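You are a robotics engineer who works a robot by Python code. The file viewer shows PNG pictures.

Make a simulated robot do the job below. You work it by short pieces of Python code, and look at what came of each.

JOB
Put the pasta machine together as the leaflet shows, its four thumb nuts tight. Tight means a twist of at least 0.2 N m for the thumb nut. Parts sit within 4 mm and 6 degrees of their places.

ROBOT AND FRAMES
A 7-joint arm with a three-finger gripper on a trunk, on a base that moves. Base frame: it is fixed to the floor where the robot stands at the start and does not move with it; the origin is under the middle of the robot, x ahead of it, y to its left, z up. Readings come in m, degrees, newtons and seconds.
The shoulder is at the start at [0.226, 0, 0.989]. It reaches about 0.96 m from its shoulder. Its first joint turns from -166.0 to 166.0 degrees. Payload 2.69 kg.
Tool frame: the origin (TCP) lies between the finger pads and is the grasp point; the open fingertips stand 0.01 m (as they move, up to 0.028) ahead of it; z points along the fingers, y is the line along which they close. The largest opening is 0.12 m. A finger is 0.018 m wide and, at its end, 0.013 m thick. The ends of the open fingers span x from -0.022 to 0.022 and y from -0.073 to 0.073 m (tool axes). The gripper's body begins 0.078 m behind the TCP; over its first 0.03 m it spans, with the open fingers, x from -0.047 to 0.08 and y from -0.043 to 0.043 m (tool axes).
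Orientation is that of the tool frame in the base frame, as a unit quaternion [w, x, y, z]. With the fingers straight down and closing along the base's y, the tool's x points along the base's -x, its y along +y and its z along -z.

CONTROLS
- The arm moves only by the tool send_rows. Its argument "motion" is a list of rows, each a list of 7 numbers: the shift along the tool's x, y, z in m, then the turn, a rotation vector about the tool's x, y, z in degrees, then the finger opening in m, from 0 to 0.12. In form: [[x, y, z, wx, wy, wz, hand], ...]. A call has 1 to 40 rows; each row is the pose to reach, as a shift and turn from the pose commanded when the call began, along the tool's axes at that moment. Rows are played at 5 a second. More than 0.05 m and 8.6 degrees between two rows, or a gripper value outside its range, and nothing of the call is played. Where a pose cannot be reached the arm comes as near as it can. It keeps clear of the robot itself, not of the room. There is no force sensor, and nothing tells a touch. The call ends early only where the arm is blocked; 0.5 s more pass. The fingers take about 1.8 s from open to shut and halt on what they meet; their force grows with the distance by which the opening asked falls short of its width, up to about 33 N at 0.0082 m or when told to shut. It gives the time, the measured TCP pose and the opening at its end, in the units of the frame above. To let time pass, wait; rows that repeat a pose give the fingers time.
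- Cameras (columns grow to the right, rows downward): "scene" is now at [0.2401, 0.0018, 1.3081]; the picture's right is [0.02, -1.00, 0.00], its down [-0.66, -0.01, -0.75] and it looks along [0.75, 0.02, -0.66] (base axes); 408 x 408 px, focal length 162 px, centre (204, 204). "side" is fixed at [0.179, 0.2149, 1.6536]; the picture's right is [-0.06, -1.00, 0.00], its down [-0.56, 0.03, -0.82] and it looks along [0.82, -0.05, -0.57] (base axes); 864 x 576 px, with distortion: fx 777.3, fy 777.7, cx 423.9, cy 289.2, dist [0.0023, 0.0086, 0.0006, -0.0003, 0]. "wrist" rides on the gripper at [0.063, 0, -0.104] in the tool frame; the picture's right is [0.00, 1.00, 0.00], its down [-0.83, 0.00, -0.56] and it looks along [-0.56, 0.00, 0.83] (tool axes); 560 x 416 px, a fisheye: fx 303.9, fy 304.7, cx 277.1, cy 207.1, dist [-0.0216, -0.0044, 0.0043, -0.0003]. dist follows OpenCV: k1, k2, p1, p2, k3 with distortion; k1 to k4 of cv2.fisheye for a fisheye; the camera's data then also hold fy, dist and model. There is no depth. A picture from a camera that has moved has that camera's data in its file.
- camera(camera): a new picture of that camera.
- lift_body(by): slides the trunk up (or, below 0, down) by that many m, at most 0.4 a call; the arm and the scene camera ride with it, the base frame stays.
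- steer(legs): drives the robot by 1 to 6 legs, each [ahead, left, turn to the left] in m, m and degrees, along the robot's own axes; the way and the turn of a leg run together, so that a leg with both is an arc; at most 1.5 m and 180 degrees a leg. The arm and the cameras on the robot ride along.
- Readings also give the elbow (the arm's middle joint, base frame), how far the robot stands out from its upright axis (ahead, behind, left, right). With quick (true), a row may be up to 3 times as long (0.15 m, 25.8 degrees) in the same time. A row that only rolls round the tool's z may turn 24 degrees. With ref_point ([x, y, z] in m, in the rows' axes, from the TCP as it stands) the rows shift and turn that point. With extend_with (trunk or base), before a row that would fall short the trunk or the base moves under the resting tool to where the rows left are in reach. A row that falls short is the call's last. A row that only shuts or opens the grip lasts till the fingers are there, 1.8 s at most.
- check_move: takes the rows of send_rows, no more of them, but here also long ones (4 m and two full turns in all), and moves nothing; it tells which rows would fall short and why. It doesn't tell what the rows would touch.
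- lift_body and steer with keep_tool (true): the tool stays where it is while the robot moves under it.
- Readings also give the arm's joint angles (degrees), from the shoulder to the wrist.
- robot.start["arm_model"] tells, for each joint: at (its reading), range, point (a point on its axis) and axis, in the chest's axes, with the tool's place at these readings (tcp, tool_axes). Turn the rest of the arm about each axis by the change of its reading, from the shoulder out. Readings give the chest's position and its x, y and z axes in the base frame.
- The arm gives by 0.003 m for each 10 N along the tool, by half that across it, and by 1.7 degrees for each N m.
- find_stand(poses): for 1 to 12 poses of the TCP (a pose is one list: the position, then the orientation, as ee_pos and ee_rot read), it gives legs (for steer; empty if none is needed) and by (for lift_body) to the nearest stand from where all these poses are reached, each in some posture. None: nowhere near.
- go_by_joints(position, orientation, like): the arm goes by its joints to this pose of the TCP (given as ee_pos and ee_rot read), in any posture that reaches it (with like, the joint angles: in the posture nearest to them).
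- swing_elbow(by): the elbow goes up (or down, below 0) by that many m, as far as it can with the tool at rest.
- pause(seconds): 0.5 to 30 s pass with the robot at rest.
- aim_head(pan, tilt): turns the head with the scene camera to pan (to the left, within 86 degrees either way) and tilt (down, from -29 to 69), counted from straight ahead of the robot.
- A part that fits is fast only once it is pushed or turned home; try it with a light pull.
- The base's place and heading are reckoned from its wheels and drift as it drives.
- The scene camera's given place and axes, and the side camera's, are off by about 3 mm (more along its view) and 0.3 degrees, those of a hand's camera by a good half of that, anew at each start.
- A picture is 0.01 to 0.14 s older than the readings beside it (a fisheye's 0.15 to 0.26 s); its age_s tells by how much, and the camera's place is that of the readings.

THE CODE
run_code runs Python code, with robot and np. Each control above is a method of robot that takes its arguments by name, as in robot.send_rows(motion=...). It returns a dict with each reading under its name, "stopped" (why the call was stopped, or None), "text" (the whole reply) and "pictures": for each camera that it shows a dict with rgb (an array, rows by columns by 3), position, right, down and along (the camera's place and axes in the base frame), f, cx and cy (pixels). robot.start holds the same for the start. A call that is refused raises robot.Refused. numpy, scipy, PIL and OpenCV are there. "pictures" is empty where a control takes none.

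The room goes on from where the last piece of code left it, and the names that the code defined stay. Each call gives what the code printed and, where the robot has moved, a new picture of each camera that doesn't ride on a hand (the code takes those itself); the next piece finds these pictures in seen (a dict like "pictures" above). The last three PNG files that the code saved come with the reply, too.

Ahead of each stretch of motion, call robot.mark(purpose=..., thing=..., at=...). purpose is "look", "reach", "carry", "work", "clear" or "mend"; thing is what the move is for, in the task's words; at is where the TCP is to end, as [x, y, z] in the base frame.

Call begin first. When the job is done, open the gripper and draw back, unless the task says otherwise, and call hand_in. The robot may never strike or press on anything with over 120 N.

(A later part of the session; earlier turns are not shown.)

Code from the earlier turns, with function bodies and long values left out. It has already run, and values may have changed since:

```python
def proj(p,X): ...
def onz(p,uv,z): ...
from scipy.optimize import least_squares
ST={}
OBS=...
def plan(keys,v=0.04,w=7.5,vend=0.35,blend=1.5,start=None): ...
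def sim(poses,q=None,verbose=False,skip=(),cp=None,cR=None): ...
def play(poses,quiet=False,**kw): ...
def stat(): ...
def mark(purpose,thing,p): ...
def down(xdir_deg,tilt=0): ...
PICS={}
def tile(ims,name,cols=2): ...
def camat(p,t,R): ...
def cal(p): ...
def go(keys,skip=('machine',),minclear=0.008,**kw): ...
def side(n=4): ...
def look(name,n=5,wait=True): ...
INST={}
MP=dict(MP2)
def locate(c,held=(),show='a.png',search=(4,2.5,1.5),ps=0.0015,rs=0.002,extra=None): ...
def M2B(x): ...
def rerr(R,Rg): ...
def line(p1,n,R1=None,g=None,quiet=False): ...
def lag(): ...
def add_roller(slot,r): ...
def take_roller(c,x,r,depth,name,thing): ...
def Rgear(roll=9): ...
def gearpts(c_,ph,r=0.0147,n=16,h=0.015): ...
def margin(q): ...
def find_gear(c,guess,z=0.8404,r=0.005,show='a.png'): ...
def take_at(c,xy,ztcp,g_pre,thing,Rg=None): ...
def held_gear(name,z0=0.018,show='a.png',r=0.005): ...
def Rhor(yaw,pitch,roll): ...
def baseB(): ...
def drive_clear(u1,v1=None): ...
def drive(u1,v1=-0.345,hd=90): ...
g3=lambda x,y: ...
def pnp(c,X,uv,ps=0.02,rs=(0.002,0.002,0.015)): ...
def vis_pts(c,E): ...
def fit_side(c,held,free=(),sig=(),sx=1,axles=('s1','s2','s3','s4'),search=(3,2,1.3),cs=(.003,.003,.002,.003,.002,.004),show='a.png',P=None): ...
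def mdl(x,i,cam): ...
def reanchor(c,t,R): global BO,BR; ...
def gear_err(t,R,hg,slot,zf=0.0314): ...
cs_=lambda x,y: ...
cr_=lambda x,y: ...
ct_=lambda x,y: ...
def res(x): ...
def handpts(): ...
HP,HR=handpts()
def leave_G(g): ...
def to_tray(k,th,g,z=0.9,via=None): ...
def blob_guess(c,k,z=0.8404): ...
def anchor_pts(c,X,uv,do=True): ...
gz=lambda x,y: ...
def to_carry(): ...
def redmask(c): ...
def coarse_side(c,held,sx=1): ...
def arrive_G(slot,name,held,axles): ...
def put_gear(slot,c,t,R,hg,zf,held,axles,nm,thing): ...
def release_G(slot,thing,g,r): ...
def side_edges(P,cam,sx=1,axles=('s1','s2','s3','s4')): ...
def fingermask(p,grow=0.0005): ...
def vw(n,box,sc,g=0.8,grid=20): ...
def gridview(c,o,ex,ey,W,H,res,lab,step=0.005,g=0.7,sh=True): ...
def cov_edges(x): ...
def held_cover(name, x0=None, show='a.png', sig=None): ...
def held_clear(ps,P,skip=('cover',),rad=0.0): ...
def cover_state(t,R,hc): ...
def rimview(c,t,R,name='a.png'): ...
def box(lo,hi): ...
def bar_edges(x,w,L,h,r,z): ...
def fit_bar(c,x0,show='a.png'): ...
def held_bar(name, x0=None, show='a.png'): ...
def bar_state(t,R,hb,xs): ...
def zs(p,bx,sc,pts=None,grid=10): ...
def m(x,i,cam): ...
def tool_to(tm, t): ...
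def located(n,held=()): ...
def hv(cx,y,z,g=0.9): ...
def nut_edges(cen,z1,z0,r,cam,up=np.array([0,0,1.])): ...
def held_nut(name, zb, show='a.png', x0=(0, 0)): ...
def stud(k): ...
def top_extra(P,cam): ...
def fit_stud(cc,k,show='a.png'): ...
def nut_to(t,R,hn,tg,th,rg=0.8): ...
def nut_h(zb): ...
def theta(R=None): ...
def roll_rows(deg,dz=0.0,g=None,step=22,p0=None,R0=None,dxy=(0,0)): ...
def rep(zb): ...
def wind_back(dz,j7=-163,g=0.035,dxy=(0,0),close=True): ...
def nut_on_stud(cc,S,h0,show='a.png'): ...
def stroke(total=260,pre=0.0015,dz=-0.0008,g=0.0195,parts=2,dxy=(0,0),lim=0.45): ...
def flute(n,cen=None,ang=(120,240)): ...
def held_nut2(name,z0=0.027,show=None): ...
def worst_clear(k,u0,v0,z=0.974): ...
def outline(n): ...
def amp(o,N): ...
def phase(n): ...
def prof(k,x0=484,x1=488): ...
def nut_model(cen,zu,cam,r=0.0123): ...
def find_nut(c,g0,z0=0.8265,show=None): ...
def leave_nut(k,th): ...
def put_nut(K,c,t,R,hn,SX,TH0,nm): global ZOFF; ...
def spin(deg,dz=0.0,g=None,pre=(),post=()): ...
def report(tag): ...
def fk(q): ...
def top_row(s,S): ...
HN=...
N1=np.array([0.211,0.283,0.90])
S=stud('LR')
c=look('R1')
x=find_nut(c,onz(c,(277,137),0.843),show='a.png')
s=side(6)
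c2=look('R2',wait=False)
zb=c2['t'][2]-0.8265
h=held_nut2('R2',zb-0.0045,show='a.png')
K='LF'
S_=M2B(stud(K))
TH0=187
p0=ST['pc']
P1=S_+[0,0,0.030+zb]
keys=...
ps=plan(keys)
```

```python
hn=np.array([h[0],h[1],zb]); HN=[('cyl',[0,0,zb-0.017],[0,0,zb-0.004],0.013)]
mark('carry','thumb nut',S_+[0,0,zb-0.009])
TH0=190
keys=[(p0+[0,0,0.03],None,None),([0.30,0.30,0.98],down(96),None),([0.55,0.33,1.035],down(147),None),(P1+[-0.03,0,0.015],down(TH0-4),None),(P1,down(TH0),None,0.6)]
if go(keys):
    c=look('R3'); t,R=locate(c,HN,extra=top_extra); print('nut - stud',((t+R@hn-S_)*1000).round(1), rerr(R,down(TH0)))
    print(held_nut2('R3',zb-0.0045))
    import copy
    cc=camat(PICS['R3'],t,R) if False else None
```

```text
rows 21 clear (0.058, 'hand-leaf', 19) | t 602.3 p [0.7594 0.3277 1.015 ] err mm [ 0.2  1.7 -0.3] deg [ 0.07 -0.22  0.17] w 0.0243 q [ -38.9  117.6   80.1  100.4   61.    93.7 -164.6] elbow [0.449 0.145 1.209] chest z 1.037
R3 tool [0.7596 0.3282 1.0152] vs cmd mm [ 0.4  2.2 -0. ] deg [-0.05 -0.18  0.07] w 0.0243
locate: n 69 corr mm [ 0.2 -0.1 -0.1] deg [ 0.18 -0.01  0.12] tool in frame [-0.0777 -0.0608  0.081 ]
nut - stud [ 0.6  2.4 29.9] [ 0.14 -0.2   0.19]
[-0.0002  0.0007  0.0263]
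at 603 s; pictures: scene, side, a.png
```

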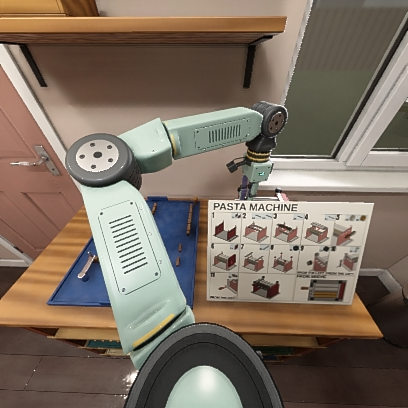

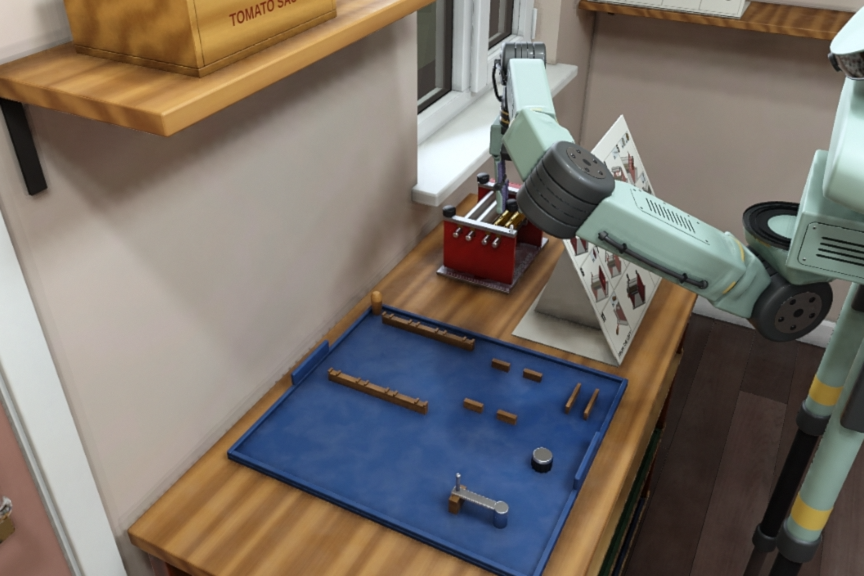

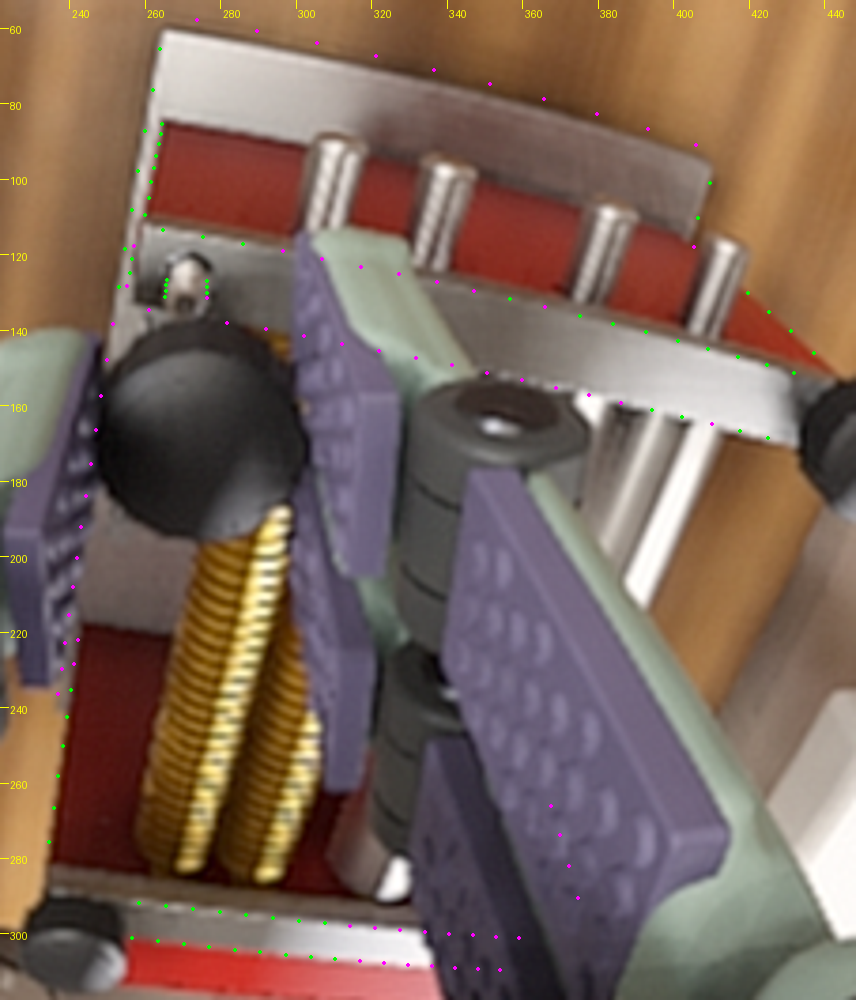

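```python
h=held_nut2('R3',zb-0.0045); hn=np.array([h[0]*0.5,h[1],zb])
Sf=fit_stud(camat(PICS['R3'],t,R),'LF',show='b.png')
SX=S_+np.array([0.0002,0.0,0])
print(put_nut(K,c,t,R,hn,SX,TH0,'R4')); stat()
report('start')
ps=roll_rows(245,dz=-0.0004,step=23.5); print(sim(ps,verbose=True,skip=('machine',)))
```

```text
stud off the model mm [0.66 0.38]
re-anchored by [ 0.2 -0.1 -0.1] 0.12
rows 5 clear (0.052, 'hand-leaf', 2) | t 604.1 p [0.7588 0.3241 0.9889] err mm [-0.1  1.   0.5] deg [ 0.18 -0.38 -0.26] w 0.0243 q [ -39.4  115.4   81.4  103.6   63.3   91.7 -165.6] elbow [0.442 0.147 1.197] chest z 1.038
R4 tool [0.7593 0.3239 0.9888] vs cmd mm [0.3 0.9 0.4] deg [ 0.04 -0.41 -0.31] w 0.0243
locate: n 59 corr mm [-0.9  1.1 -0.6] deg [ 0.04  0.   -0.11] tool in frame [-0.0792 -0.0639  0.0541]
nut underside - stud top mm [-0.85 -0.28  2.95] tilt [-0.03 -0.25 -0.45]
h 0.0083 lag [-0.6  1.   1.2] rot [ 0.22 -0.12 -0.26] J7 -166.0 w 0.0243 t 605.8
h 0.0047 lag [-1.2  0.7  2.1] rot [ 0.15  0.1  -0.03] J7 -166.2 w 0.0243 t 606.6
True
t 606.6 p [0.7586 0.3241 0.9781] err mm [-1.2  0.7  2.1] deg [ 0.15  0.1  -0.03] w 0.0243 q [ -39.2  114.9   82.5  104.3   64.2   90.8 -166.2] elbow [0.441 0.147 1.196] chest z 1.038
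start h 0.0047 lag [-1.2  0.7  2.1] twist -0.03 J7 -166.2 w 0.0243 (0.054, 'hand-leaf') t 606.6
0 [0.76  0.323 0.976] [ -39.  112.   80.  105.   66.   93. -145.] 0.0 (0.052, 'hand-leaf') [0.44 0.16 1.18]
1 [0.76  0.323 0.976] [ -38.  109.   78.  105.   69.   96. -124.] 0.0 (0.051, 'hand-leaf') [0.44 0.16 1.16]
2 [0.76  0.323 0.976] [ -38.  106.   76.  105.   70.   99. -103.] 0.0 (0.05, 'hand-leaf') [0.44 0.17 1.15]
3 [0.76  0.323 0.976] [-37. 104.  75. 105.  72. 101. -81.] 0.0 (0.049, 'hand-leaf') [0.44 0.18 1.13]
4 [0.76  0.323 0.976] [-36. 102.  73. 105.  74. 103. -60.] 0.0 (0.044, 'fore-leaf') [0.44 0.18 1.12]
5 [0.76  0.323 0.976] [-36. 100.  72. 105.  75. 105. -38.] 0.0 (0.039, 'fore-leaf') [0.44 0.18 1.11]
6 [0.76  0.323 0.976] [-35.  98.  70. 105.  77. 107. -16.] 0.0 (0.035, 'fore-leaf') [0.44 0.19 1.1 ]
7 [0.76  0.323 0.976] [-34.  96.  69. 105.  78. 109.   6.] 0.0 (0.031, 'fore-leaf') [0.45 0.19 1.09]
8 [0.76  0.323 0.976] [-34.  95.  68. 105.  79. 110.  27.] 0.0 (0.028, 'fore-leaf') [0.45 0.19 1.08]
9 [0.76  0.323 0.976] [-33.  94.  67. 105.  80. 112.  49.] 0.0 (0.024, 'fore-leaf') [0.45 0.19 1.07]
10 [0.76  0.323 0.976] [-33.  92.  66. 105.  81. 113.  71.] 0.0 (0.021, 'hand-leaf') [0.45 0.2  1.07]
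(array([-32.7994,  92.4222,  65.8209, 104.6345,  80.9505, 112.8505,  71.4523]), np.float64(0.0), (0.021, 'hand-leaf', 10))
at 607 s; pictures: scene, side, b.png
```

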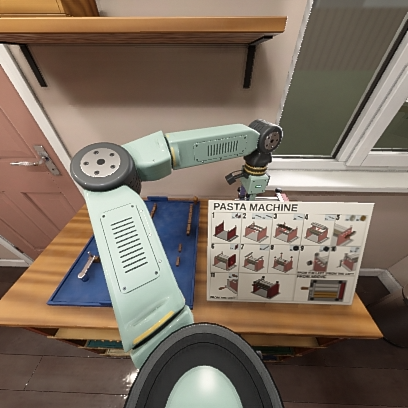

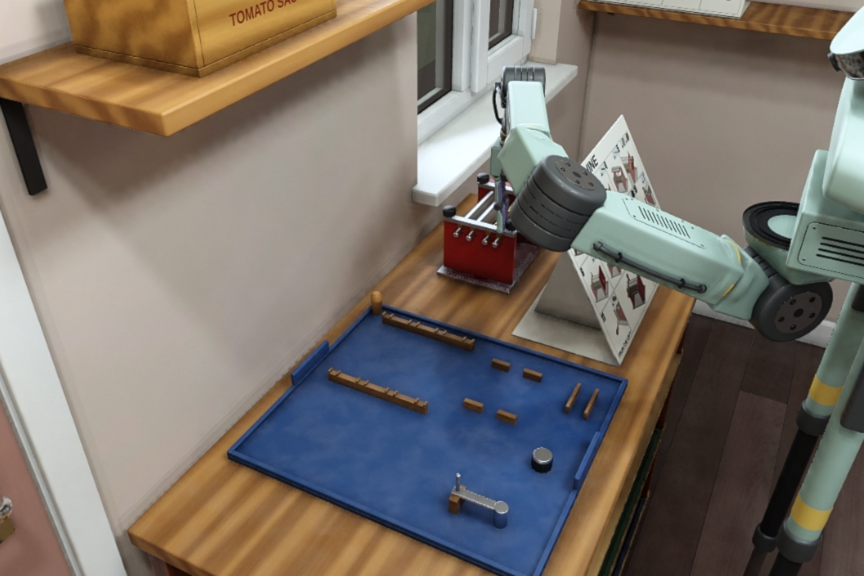

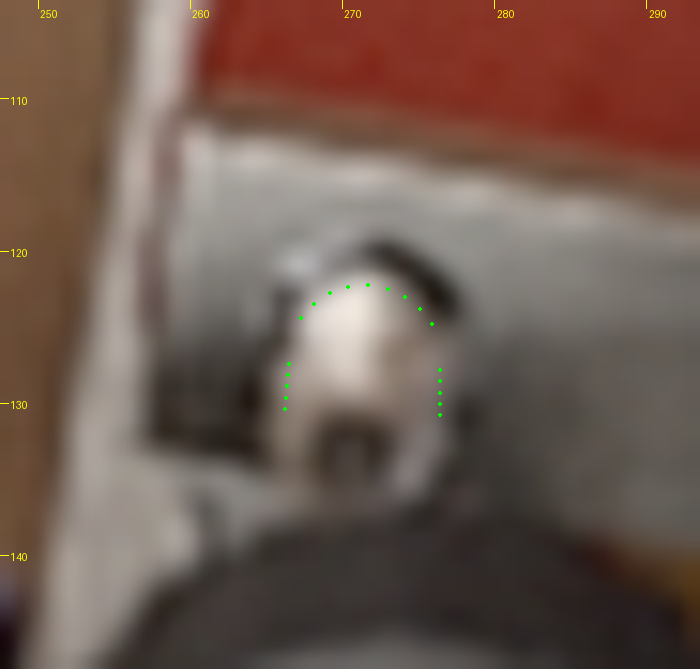

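```python
line(ST['pc']+[0,0,-0.002],1,quiet=True); report('preload')
if nut_h(zb)<0.005:
    spin(245,dz=-0.0002,g=0.0); report('stroke 1'); stat()
    look('R5'); phase('R5')
```

```text
preload h 0.0047 lag [-1.2  0.7  4.1] twist 0.09 J7 -166.2 w 0.0243 (0.054, 'hand-leaf') t 607.0
stroke 1 h 0.0031 lag [ 0.1 -0.1  2.7] twist 0.17 J7 74.4 w 0.0242 (0.023, 'hand-leaf') t 609.6
t 609.6 p [0.7599 0.3232 0.9765] err mm [ 0.1 -0.1  2.7] deg [ 0.27 -0.44  0.17] w 0.0242 q [-37.  103.8  74.6 104.4  72.5 100.7  74.4] elbow [0.439 0.171 1.133] chest z 1.037
R5 tool [0.7604 0.3243 0.9764] vs cmd mm [0.6 0.9 2.7] deg [ 0.39 -0.44  0.02] w 0.0242
   theta -55.0 phase in tool 19.0 in bench 14.0 amp 56
at 610 s; pictures: scene, side
```

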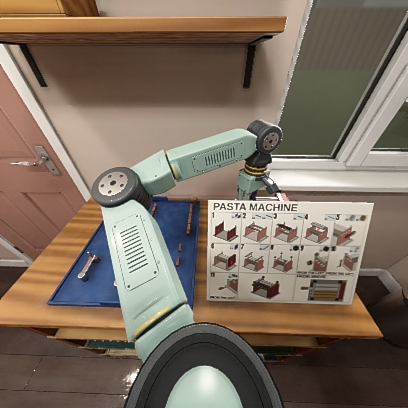

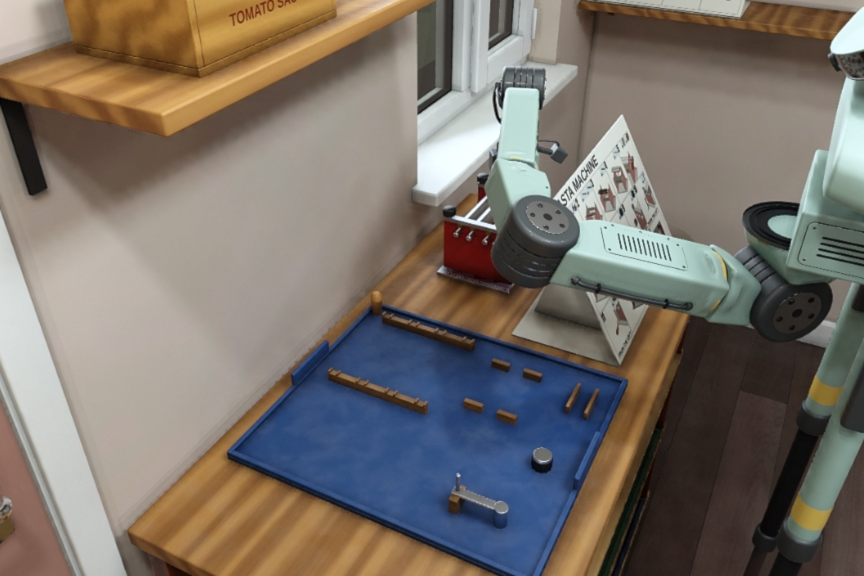

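```python
tot=245
for k,dzb in enumerate((0.0017,0.0004,0.0001)):
    if not spin(-245,dz=dzb,g=0.034,pre=(0.034,)): break
    report('back')
    if not spin(245,dz=-0.0004,g=0.0,pre=(0.0,)): break
    tot+=245; a,b=report('stroke (%d)'%tot)
    if b<0.015: break
stat(); look('R6'); phase('R6'); print(held_nut2('R6'))
```

```text
back h 0.0020 lag [-0.2  0.7 -0.1] twist 0.21 J7 -166.4 w 0.034 (0.054, 'hand-leaf') t 613.3
stroke (490) h 0.0017 lag [-1.3  1.7  0. ] twist -0.15 J7 74.5 w 0.0239 (0.022, 'hand-leaf') t 616.8
back h 0.0023 lag [-0.8  1.4  0.2] twist 0.21 J7 -166.5 w 0.0336 (0.053, 'hand-leaf') t 620.3
stroke (735) h 0.0018 lag [0.  2.6 0.1] twist -0.15 J7 74.8 w 0.0241 (0.023, 'hand-leaf') t 623.7
back h 0.0024 lag [1.1 0.9 0.6] twist 0.1 J7 -166.7 w 0.0339 (0.054, 'hand-leaf') t 626.8
stroke (980) h 0.0009 lag [-1.2  2.  -0.5] twist 0.1 J7 74.5 w 0.0244 (0.023, 'hand-leaf') t 630.3
t 630.3 p [0.7586 0.3254 0.9743] err mm [-1.2  2.  -0.5] deg [ 0.11 -0.16  0.1 ] w 0.0244 q [-36.7 103.1  74.2 104.3  73.2 101.6  74.5] elbow [0.442 0.176 1.128] chest z 1.037
R6 tool [0.759  0.326  0.9744] vs cmd mm [-0.8  2.7 -0.4] deg [ 0.29 -0.05 -0.18] w 0.0244
   theta -55.2 phase in tool 14.6 in bench 9.8 amp 66
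[0.0013 0.0003 0.0272]
at 631 s; pictures: scene, side
```

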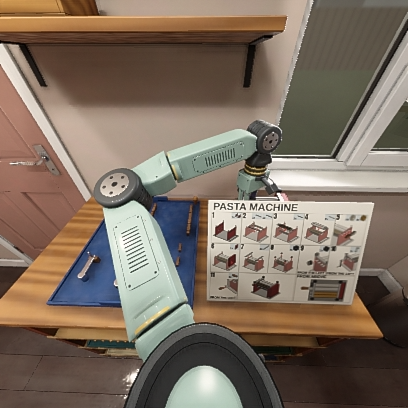

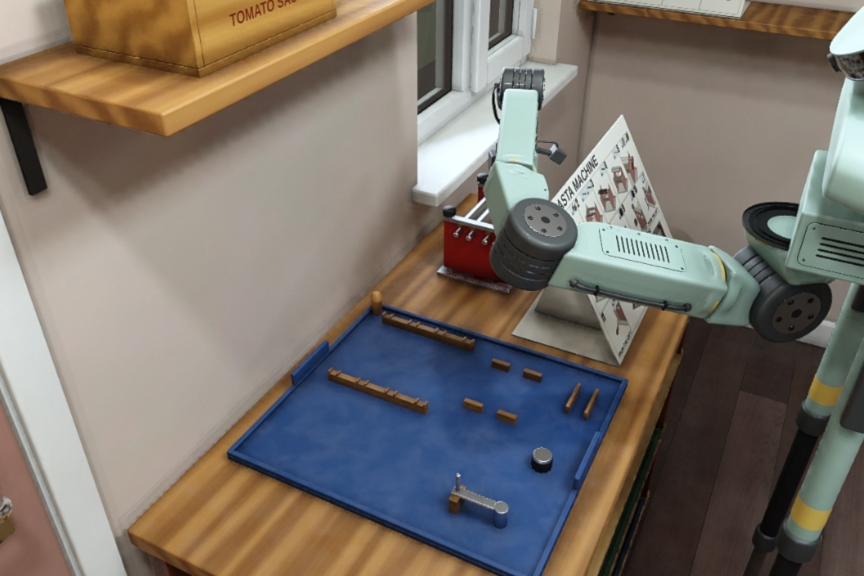

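```python
ok=True
for k,dzb in enumerate((0.0003,0.0003)):
    ok=spin(-245,dz=dzb,g=0.034,pre=(0.034,))
    if not ok: break
    report('back')
    ok=spin(245,dz=-0.0004,g=0.0,pre=(0.0,))
    if not ok: break
    tot+=245; a,b=report('stroke (%d)'%tot)
    if b<0.015: ok=False; break
if ok:
    spin(-245,dz=0.0001,g=0.034,pre=(0.034,)); report('back')
    spin(233,dz=-0.0002,g=0.0,pre=(0.0,)); report('stroke (%d)'%(tot+233)); look('R7'); phase('R7')
    spin(13,g=0.0); tot+=246; report('stroke (%d)'%tot); look('R8'); phase('R8')
```

```text
back h 0.0029 lag [0.3 1.5 1.2] twist 0.21 J7 -166.8 w 0.034 (0.054, 'hand-leaf') t 633.9
stroke (1225) h 0.0026 lag [-0.2  0.8  1.3] twist 0.01 J7 74.9 w 0.0244 (0.021, 'hand-leaf') t 637.4
back h 0.0023 lag [ 1.8 -0.4  0.7] twist -0.03 J7 -166.7 w 0.0344 (0.053, 'hand-leaf') t 640.5
stroke (1470) h 0.0026 lag [-0.2  1.9  1.4] twist 0.33 J7 74.1 w 0.0244 (0.022, 'hand-leaf') t 643.8
back h 0.0023 lag [0.3 1.2 1. ] twist 0.21 J7 -166.8 w 0.0339 (0.054, 'hand-leaf') t 646.9
stroke (1703) h 0.0008 lag [-0.6  1.1 -0.3] twist 0.46 J7 62.2 w 0.0241 (0.032, 'hand-leaf') t 650.0
R7 tool [0.7598 0.3244 0.9747] vs cmd mm [-0.   1.1  0.2] deg [ 0.43 -0.06 -0.05] w 0.0241
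   theta -43.1 phase in tool 7.7 in bench 10.8 amp 18
stroke (1716) h 0.0007 lag [-0.4  0.7 -0.4] twist 0.28 J7 75.4 w 0.0243 (0.021, 'hand-leaf') t 651.1
R8 tool [0.7607 0.3248 0.9748] vs cmd mm [0.9 1.4 0.4] deg [ 0.46 -0.22 -0.12] w 0.0243
   theta -56.2 phase in tool 15.0 in bench 11.2 amp 70
at 652 s; pictures: scene, side
```

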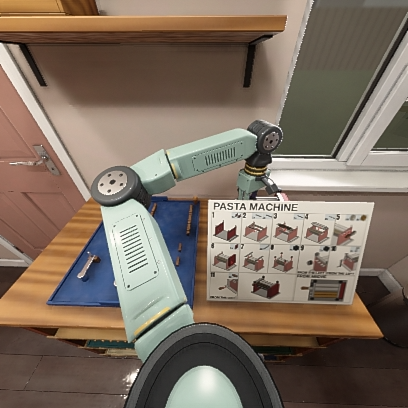

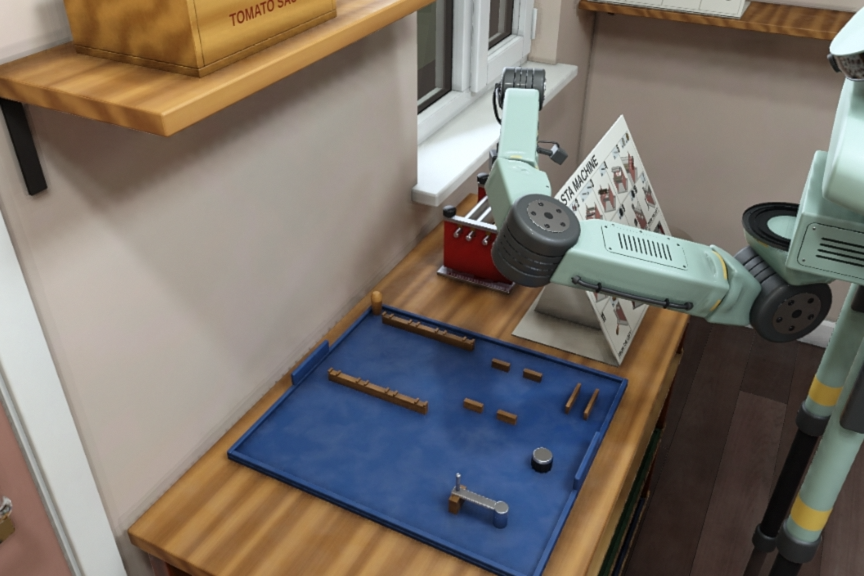

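```python
for k in range(2):
    look('R8b',n=8,wait=False); phase('R8b')
tile([vw('R7',(235,125,315,205),9,g=0.55),vw('R8',(235,125,315,205),9,g=0.55)],'a.png')
for n in ('R7','R8'):
    o=outline(n)
    for oo in o:
        z=amp([oo],18); print(n,'arc',oo[0][0],'phase %.1f'%((np.degrees(np.angle(z))/18)%20),'amp %.0f'%(abs(z)*1e6),'w %.1f'%oo[2].sum())
```

```text
R8b tool [0.7607 0.3248 0.9748] vs cmd mm [0.9 1.4 0.4] deg [ 0.46 -0.22 -0.12] w 0.0243
   theta -56.2 phase in tool 14.9 in bench 11.0 amp 70
R8b tool [0.7607 0.3248 0.9748] vs cmd mm [0.9 1.4 0.4] deg [ 0.46 -0.22 -0.12] w 0.0243
   theta -56.2 phase in tool 15.0 in bench 11.1 amp 68
R7 arc -48.0 phase 18.9 amp 21 w 74.3
R7 arc 128.0 phase 8.1 amp 51 w 83.2
R8 arc -48.0 phase 13.9 amp 95 w 76.8
R8 arc 128.0 phase 16.7 amp 61 w 83.2
at 652 s; pictures: a.png
```

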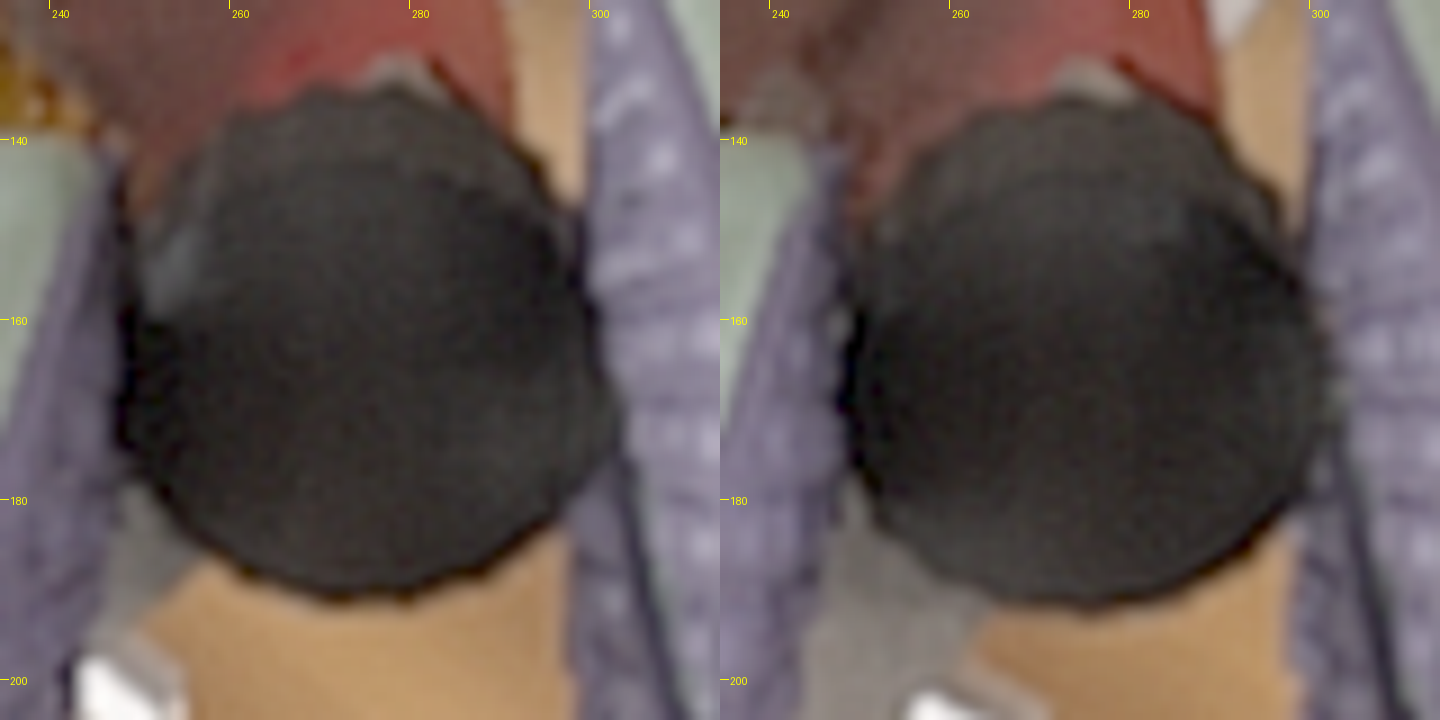

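```python
print(' '.join(PICS.keys()))
import os; print(os.listdir('.'), os.listdir('pics')[:200])
# which stored pictures see the leaflet's lower rows best
lo,lR,lh=OBS['leaf']
tgt=np.array([0.90,0.105,0.88])
sc=[]
for n,p in PICS.items():
    try:
        c_=cal(p) if p.get('model')=='fisheye' else p
        d=tgt-np.array(c_['position']); u=proj(c_,tgt[None])[0]; H,W=p['rgb'].shape[:2]
        front=-(d@np.array([0,-0.866,0.5]))
        if 0<u[0]<W and 0<u[1]<H and d@np.array(c_['along'])>0 and front>0: sc.append((round(c_['f']/np.linalg.norm(d)*front/np.linalg.norm(d)),n))
    except Exception as e: pass
print(sorted(sc,reverse=True)[:10])
print(MP); print(INST.keys())
```

```text
L1 L2 T0 T1 T2 T3 T3b T3c T4 R0 M0 M1 M2 M3 M4 M5 M6 M7 T5 T6 M8 M9 M10 M11 M12 T7 T8 M13 M14 T9 T10 M15 M16 M17 T11 T12 M18 M19 T13 T14 M20 M21 M22 G1 G2 G3 G4 G5 G6 G7 G8 G9 G10 G11 G12 G13a G13b G14 G15 G16 G17 G18a G18b B2a B2b B2c B2d B2ea B2eb C1 C2 C3 C4 C5 C6 C7 C8 C9 C10 C11 C12 C13 K1 K2 K3 K4 K5 K6 K7 K8 K9 K10 K11 K12 K13 K14 N1 N2 N3 N4 N5 N6 N7 N8 N9 N10 N11 N12 N13 N14 N15 N16 N17 N180 N181 N182 N19 N20 N21 N22 N23 N240 N241 N25 N260 N261 N262 N270 N271 N28 N290 N291 N292 N293 N294 P1 P2 P3 P4 P5 P6 P7 Q1 Q2 Q3 Q4 Q5 Q6 Q7 Q8 Q9 Q10 Q11 S_n4 R1 S_m3 R2 R3 R4 R5 R6 R7 R8 R8b
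['now.json', '.link', '.new', 'a.png', '.mark', 'c.png', '.shown', 'printed.txt', 'pics', 'b.png'] ['1530_scene.json', '987_side.png', '893_side.png', '1321_wrist.png', '485_wrist.png', '1545_wrist.json', '424_side.png', '1404_wrist.json', '220_scene.json', '289_wrist.png', '136_wrist.png', '1219_wrist.json', '001_scene.png', '1144_side.json', '1252_side.json', '463_wrist.json', '1441_wrist.png', '1270_wrist.json', '799_wrist.json', '1339_side.json', '887_wrist.json', '421_wrist.json', '1353_wrist.json', '1471_wrist.json', '768_wrist.json', '868_side.json', '092_side.json', '107_side.json', '1420_side.png', '1783_side.png', '257_wrist.png', '291_scene.json', '1087_scene.json', '269_wrist.png', '370_wrist.png', '573_wrist.json', '122_wrist.png', '983_side.png', '669_wrist.png', '215_wrist.png', '871_scene.json', '947_wrist.png', '1825_scene.png', '157_wrist.png', '1065_wrist.json', '603_side.json', '282_side.json', '768_wrist.png', '173_wrist.png', '1221_wrist.json', '087_wrist.png', '361_wrist.png', '462_wrist.png', '759_wrist.png', '1732_wrist.png', '106_side.png', '993_wrist.json', '015_scene.json', '1231_wrist.png', '1121_wrist.json', '975_wrist.png', '492_side.json', '1566_side.json', '1565_side.png', '520_wrist.png', '930_wrist.json', '1696_wrist.png', '1510_wrist.png', '1083_wrist.png', '1045_side.json', '1264_wrist.png', '880_side.png', '1085_wrist.png', '271_wrist.json', '1360_wrist.png', '1588_side.json', '1235_scene.png', '1414_side.png', '298_wrist.png', '020_scene.png', '819_wrist.json', '1364_wrist.png', '838_wrist.png', '682_wrist.png', '535_wrist.png', '641_scene.json', '1027_side.json', '076_wrist.png', '1010_wrist.json', '743_wrist.json', '1447_wrist.png', '1700_wrist.json', '155_wrist.png', '1054_side.json', '012_side.png', '200_side.png', '224_wrist.json',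 '101_wrist.png', '1160_side.json', '210_scene.png', '1341_side.png', '1264_wrist.json', '1474_wrist.json', '1272_side.png', '1346_side.json', '770_wrist.png', '689_side.png', '1438_wrist.json', '1444_wrist.json', '265_wrist.json', '802_side.json', '158_wrist.png', '1201_wrist.png', '1322_wrist.png', '405_side.png', '939_side.png', '865_wrist.json', '692_wrist.json', '594_wrist.json', '1154_side.png', '509_wrist.png', '1478_wrist.json', '958_side.json', '272_wrist.png', '328_wrist.png', '558_wrist.json', '1792_side.json', '1651_wrist.png', '686_wrist.png', '065_scene.json', '065_side.json', '073_wrist.json', '422_wrist.png', '657_scene.json', '1340_side.json', '917_side.json', '014_side.png', '1646_scene.png', '511_wrist.png', '1643_wrist.png', '220_side.json', '1697_wrist.png', '083_wrist.png', '1828_wrist.png', '734_wrist.png', '1438_wrist.png', '002_side.png', '1835_wrist.png', '1244_wrist.png', '1165_side.json', '1439_wrist.json', '313_wrist.json', '1677_wrist.png', '1838_wrist.png', '571_wrist.png', '1486_wrist.json', '192_scene.png', '1593_side.png', '077_side.json', '1178_wrist.png', '092_scene.png', '1697_wrist.json', '1491_wrist.json', '379_wrist.png', '279_wrist.png', '450_wrist.png', '1580_side.png', '113_wrist.png', '1143_side.json', '331_side.png', '1029_scene.json', '345_wrist.json', '1083_wrist.json', '856_wrist.json', '1546_wrist.json', '1289_wrist.json', '919_side.json', '529_wrist.png', '1137_side.png', '091_wrist.png', '744_wrist.png', '1161_side.png', '1734_wrist.json', '022_scene.json', '297_wrist.png', '1813_wrist.json', '180_wrist.png', '1667_wrist.png', '1290_wrist.json', '1598_scene.png', '556_wrist.png', '1046_side.png', '1415_side.json', '1803_wrist.png', '205_wrist.png', '1614_wrist.json', '1078_scene.json', '1558_side.png', '063_wrist.json',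 '034_wrist.json']
[(973, 'L1'), (753, 'L2'), (187, 'S_n4'), (187, 'S_m3')]
{'u': np.float64(0.8376239577917609), 'v': np.float64(0.38894217579414264), 'z': np.float64(0.9341326255152921), 'yaw': np.float64(-0.030063403970498417), 'G': np.float64(0.07433104207517914), 'T': np.float64(0.008121105622013113), 'L': np.float64(0.07133109572814772), 'H': np.float64(0.1049351775102719), 's1': np.float64(0.037909965679923566), 's2': np.float64(0.011791666209028327), 's3': np.float64(-0.019784208178938213), 's4': np.float64(-0.040459265398080986), 'sw': np.float64(0.006796886809603162), 'sd': np.float64(0.02093952332920642), 'ys': 0.063, 'hs': np.float64(0.02043369573818559), 'bl': np.float64(0.10839237613010083), 'br': np.float64(0.11461737861781791), 'bw': np.float64(0.07526024152083335), 'c1': 0.0248, 'c2': -0.0301, 'cz': 0.046, 'cw': np.float64(0.010960948866041863), 'cl': np.float64(0.01069359648696648), 'ch': np.float64(0.012765962767953831), 'sr': 0.003, 'as1': 0.0382, 'xs1': 0.0, 'as2': np.float64(0.011519437502258761), 'xs2': 0.0, 'as3': np.float64(-0.020401921402353952), 'xs3': 0.0, 'as4': np.float64(-0.040662504782125734), 'xs4': 0.0, 'az': np.float64(-0.015648093879357533), 'sw2': np.float64(0.0058218550530621865), 'rf': np.float64(0.00317082096165312), 'ha': np.float64(0.10128878582050903)}
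dict_keys(['scraper', 'comb', 's4', 's3', 's1', 's2', 'g1', 'g2', 'g3', 'g4', 'cover', 'barL', 'barR', 'nutRR', 'nutRF', 'nutLR'])
at 652 s; pictures: none, as the robot has not moved
```

```python
tile([vw('L1',(0,0,560,416),2.6,g=1.0,grid=40)],'a.png',1); tile([vw('L2',(0,0,560,416),2.6,g=1.0,grid=40)],'b.png',1)
```

```text
at 652 s; pictures: a.png, b.png
```

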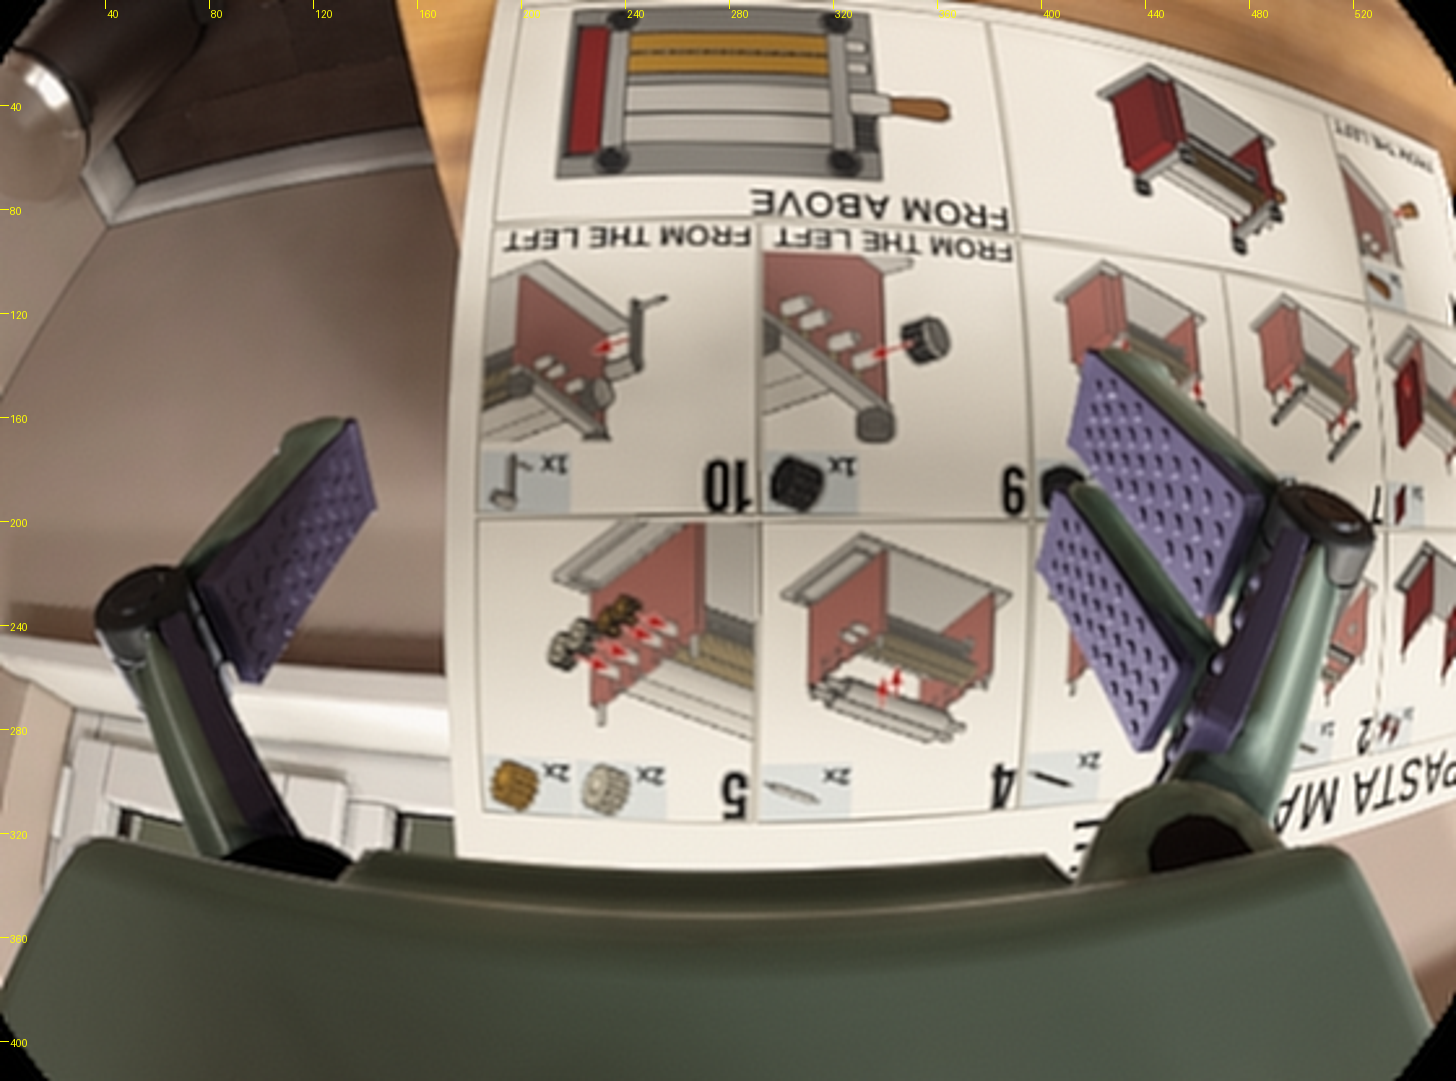

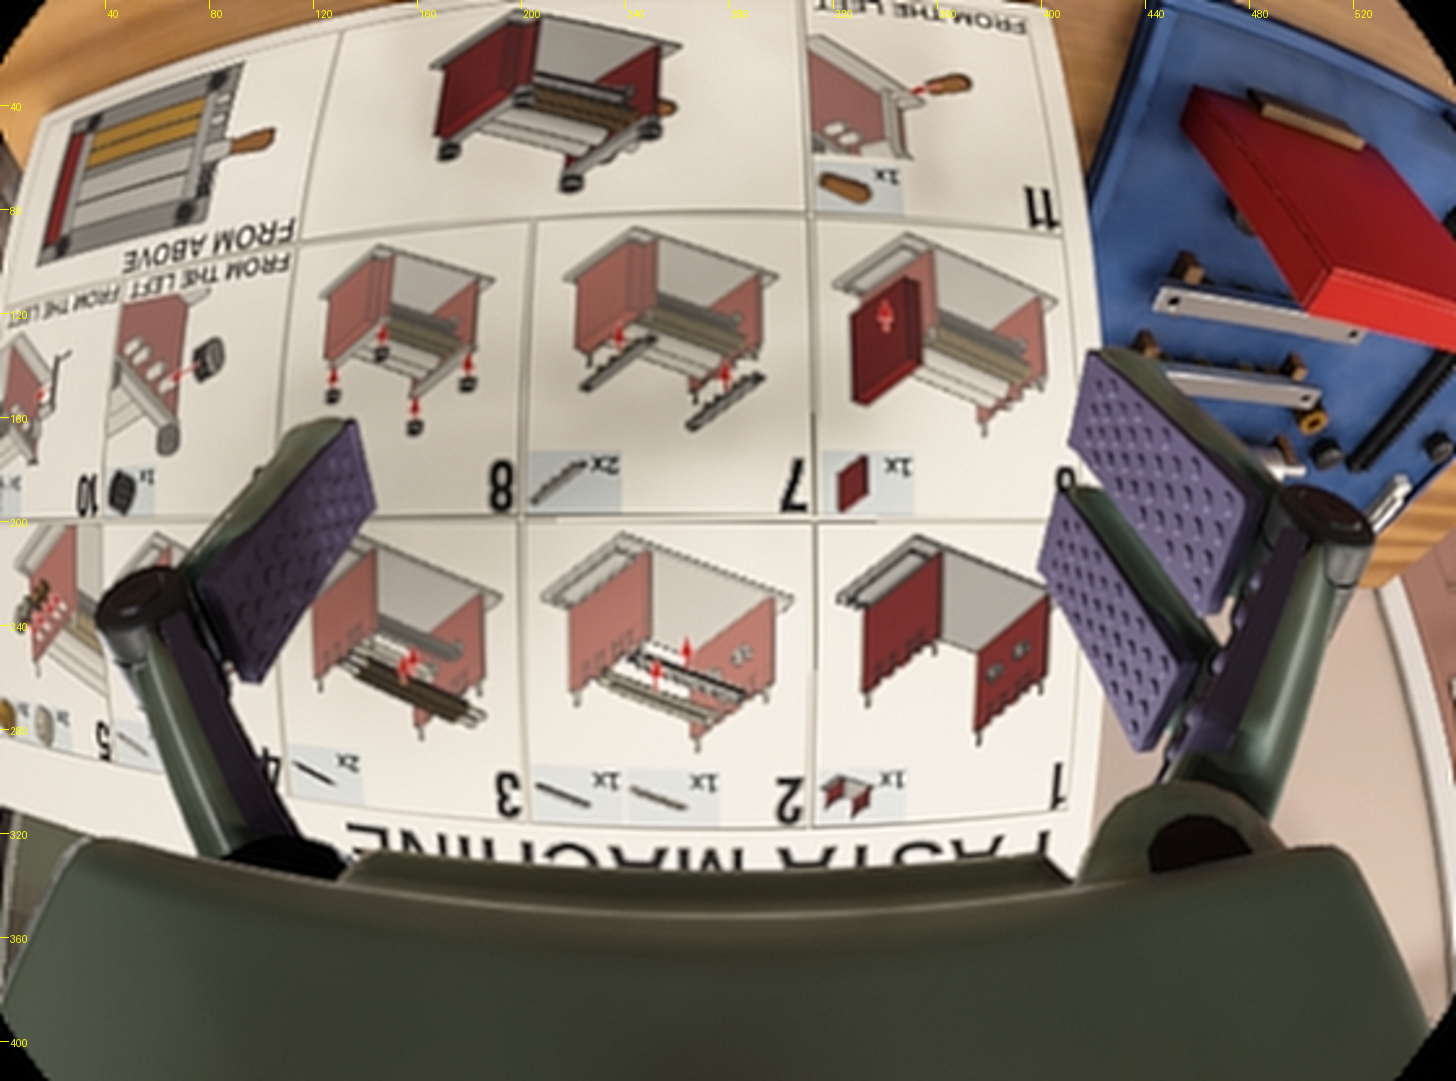

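```python
print(np.c_[HP,HR].round(3))
s=PICS['S_m3']
vw(PICS['S_n4'],(355,280,405,325),16,g=0.9,grid=5).save('a.png')
# stored hand pictures that see the wooden grip from near by
tg=np.array([0.556,0.493,0.855]); sc=[]
for n,p in PICS.items():
    if p.get('model')!='fisheye': continue
    c_=cal(p); d=tg-c_['position']; u=proj(c_,tg[None])[0]
    if 5<u[0]<555 and 5<u[1]<320 and d@c_['along']>0: sc.append((round(float(np.linalg.norm(d)),3),n,u.round(0).tolist()))
print(sorted(sc)[:14])
```

```text
[[-0.018 -0.034 -0.087  0.01 ]
 [-0.018 -0.034 -0.11   0.01 ]
 [-0.018 -0.034 -0.135  0.01 ]
 [-0.018  0.    -0.087  0.01 ]
 [-0.018  0.    -0.11   0.01 ]
 [-0.018  0.    -0.135  0.01 ]
 [-0.018  0.034 -0.087  0.01 ]
 [-0.018  0.034 -0.11   0.01 ]
 [-0.018  0.034 -0.135  0.01 ]
 [ 0.    -0.034 -0.087  0.01 ]
 [ 0.    -0.034 -0.11   0.01 ]
 [ 0.    -0.034 -0.135  0.01 ]
 [ 0.     0.    -0.087  0.01 ]
 [ 0.     0.    -0.11   0.01 ]
 [ 0.     0.    -0.135  0.01 ]
 [ 0.     0.034 -0.087  0.01 ]
 [ 0.     0.034 -0.11   0.01 ]
 [ 0.     0.034 -0.135  0.01 ]
 [ 0.018 -0.034 -0.087  0.01 ]
 [ 0.018 -0.034 -0.11   0.01 ]
 [ 0.018 -0.034 -0.135  0.01 ]
 [ 0.018  0.    -0.087  0.01 ]
 [ 0.018  0.    -0.11   0.01 ]
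 [ 0.018  0.    -0.135  0.01 ]
 [ 0.018  0.034 -0.087  0.01 ]
 [ 0.018  0.034 -0.11   0.01 ]
 [ 0.018  0.034 -0.135  0.01 ]
 [-0.038 -0.013 -0.087  0.01 ]
 [-0.038  0.013 -0.087  0.01 ]
 [-0.038 -0.013 -0.11   0.01 ]
 [-0.038  0.013 -0.11   0.01 ]
 [ 0.069  0.    -0.116  0.023]
 [ 0.045  0.    -0.135  0.012]
 [ 0.     0.    -0.15   0.04 ]
 [ 0.     0.    -0.175  0.04 ]
 [ 0.     0.    -0.2    0.04 ]]
[(0.18, 'T12', [9.0, 29.0]), (0.207, 'T11', [54.0, 20.0]), (0.244, 'T13', [7.0, 45.0]), (0.268, 'R0', [194.0, 7.0]), (0.296, 'K4', [30.0, 26.0]), (0.301, 'Q8', [504.0, 78.0]), (0.302, 'Q7', [503.0, 78.0]), (0.303, 'Q6', [503.0, 80.0]), (0.304, 'Q11', [504.0, 98.0]), (0.313, 'Q10', [494.0, 142.0]), (0.317, 'K3', [52.0, 22.0]), (0.331, 'Q9', [445.0, 221.0]), (0.346, 'C4', [152.0, 55.0]), (0.39, 'M0', [217.0, 279.0])]
at 652 s; pictures: a.png
```

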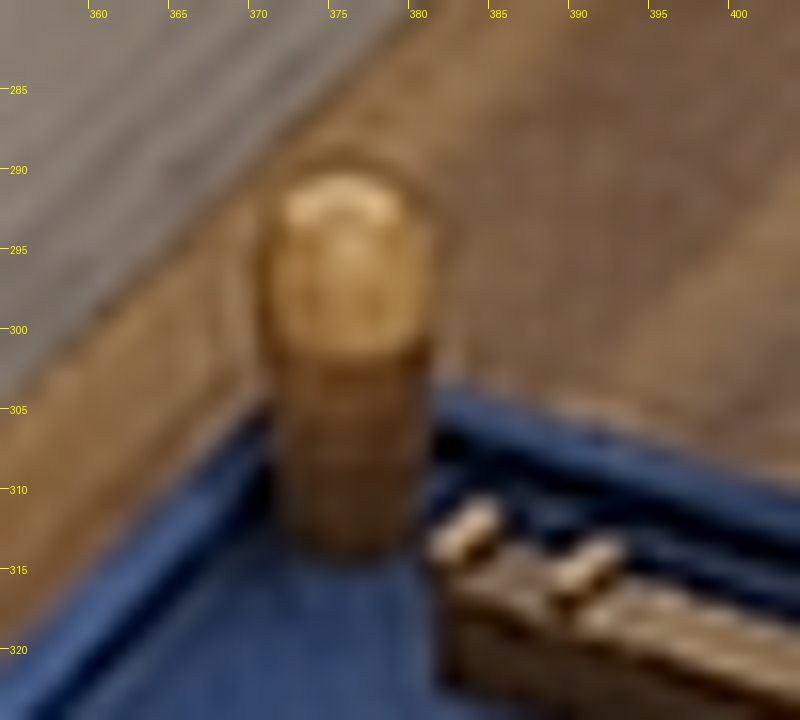

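```python
ims=[]
for n in ('Q8','Q9','Q10','Q11','C4','M0'):
    u=proj(cal(n),tg[None])[0].round().astype(int); ims.append(vw(n,(u[0]-40,max(u[1]-40,0),u[0]+40,max(u[1]-40,0)+80),6,grid=10))
tile(ims,'a.png',3)
s=PICS['S_n4']; b=onz(s,(376.2,311.3),0.8265); print('bottom centre',b)
for z in (0.865,0.87,0.875,0.88): print(z,proj(s,np.array([[b[0],b[1],z]])))
```

```text
bottom centre [0.5647 0.5003 0.8265]
0.865 [[375.3924 293.7497]]
0.87 [[375.2856 291.4298]]
0.875 [[375.1783 289.1003]]
0.88 [[375.0706 286.7611]]
at 652 s; pictures: a.png
```

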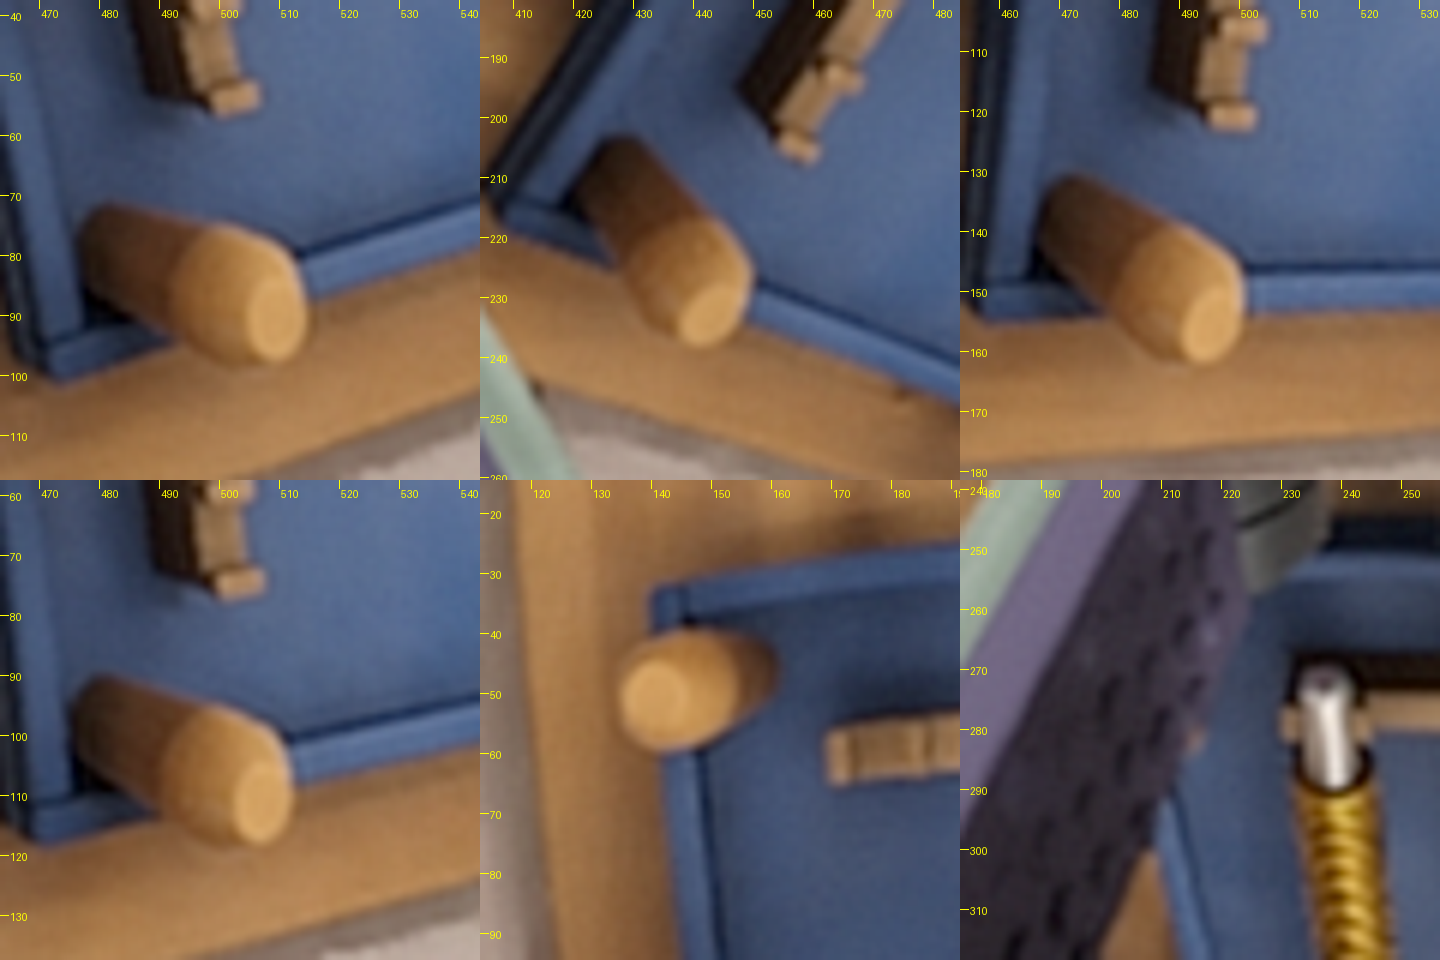

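```python
vs=[cal('Q8'),cal('Q9'),cal('Q10'),cal('Q11'),cal('C4'),PICS['S_n4']]; uv=[(509.3,90.3),(442.7,233),(495.3,155.7),(507.2,111.2),(140.5,50.7),(376,293.2)]
def tri_n(vs,uv,x0):
    so=least_squares(lambda X:np.concatenate([proj(v,X[None])[0]-u for v,u in zip(vs,np.array(uv))]),x0); return so.x,so.fun.round(1)
print(tri_n(vs,uv,tg)); print(tri_n(vs[:4]+vs[5:],uv[:4]+uv[5:],tg))
print(onz(cal('Q9'),(427.5,209),0.8265),onz(cal('Q10'),(471.5,137.5),0.8265))
```

```text
(array([0.5634, 0.4997, 0.869 ]), array([-0.6,  0.4, -0.4, -0.1,  0.3, -0.3,  0.5, -0.5,  0.3,  0.2, -0.8, -0.8]))
(array([0.5632, 0.4998, 0.8688]), array([-0.6,  0.4, -0.4, -0.1,  0.3, -0.4,  0.5, -0.5, -0.9, -0.7]))
[0.5626 0.4994 0.8265] [0.5651 0.4998 0.8265]
at 652 s; pictures: none, as the robot has not moved
```

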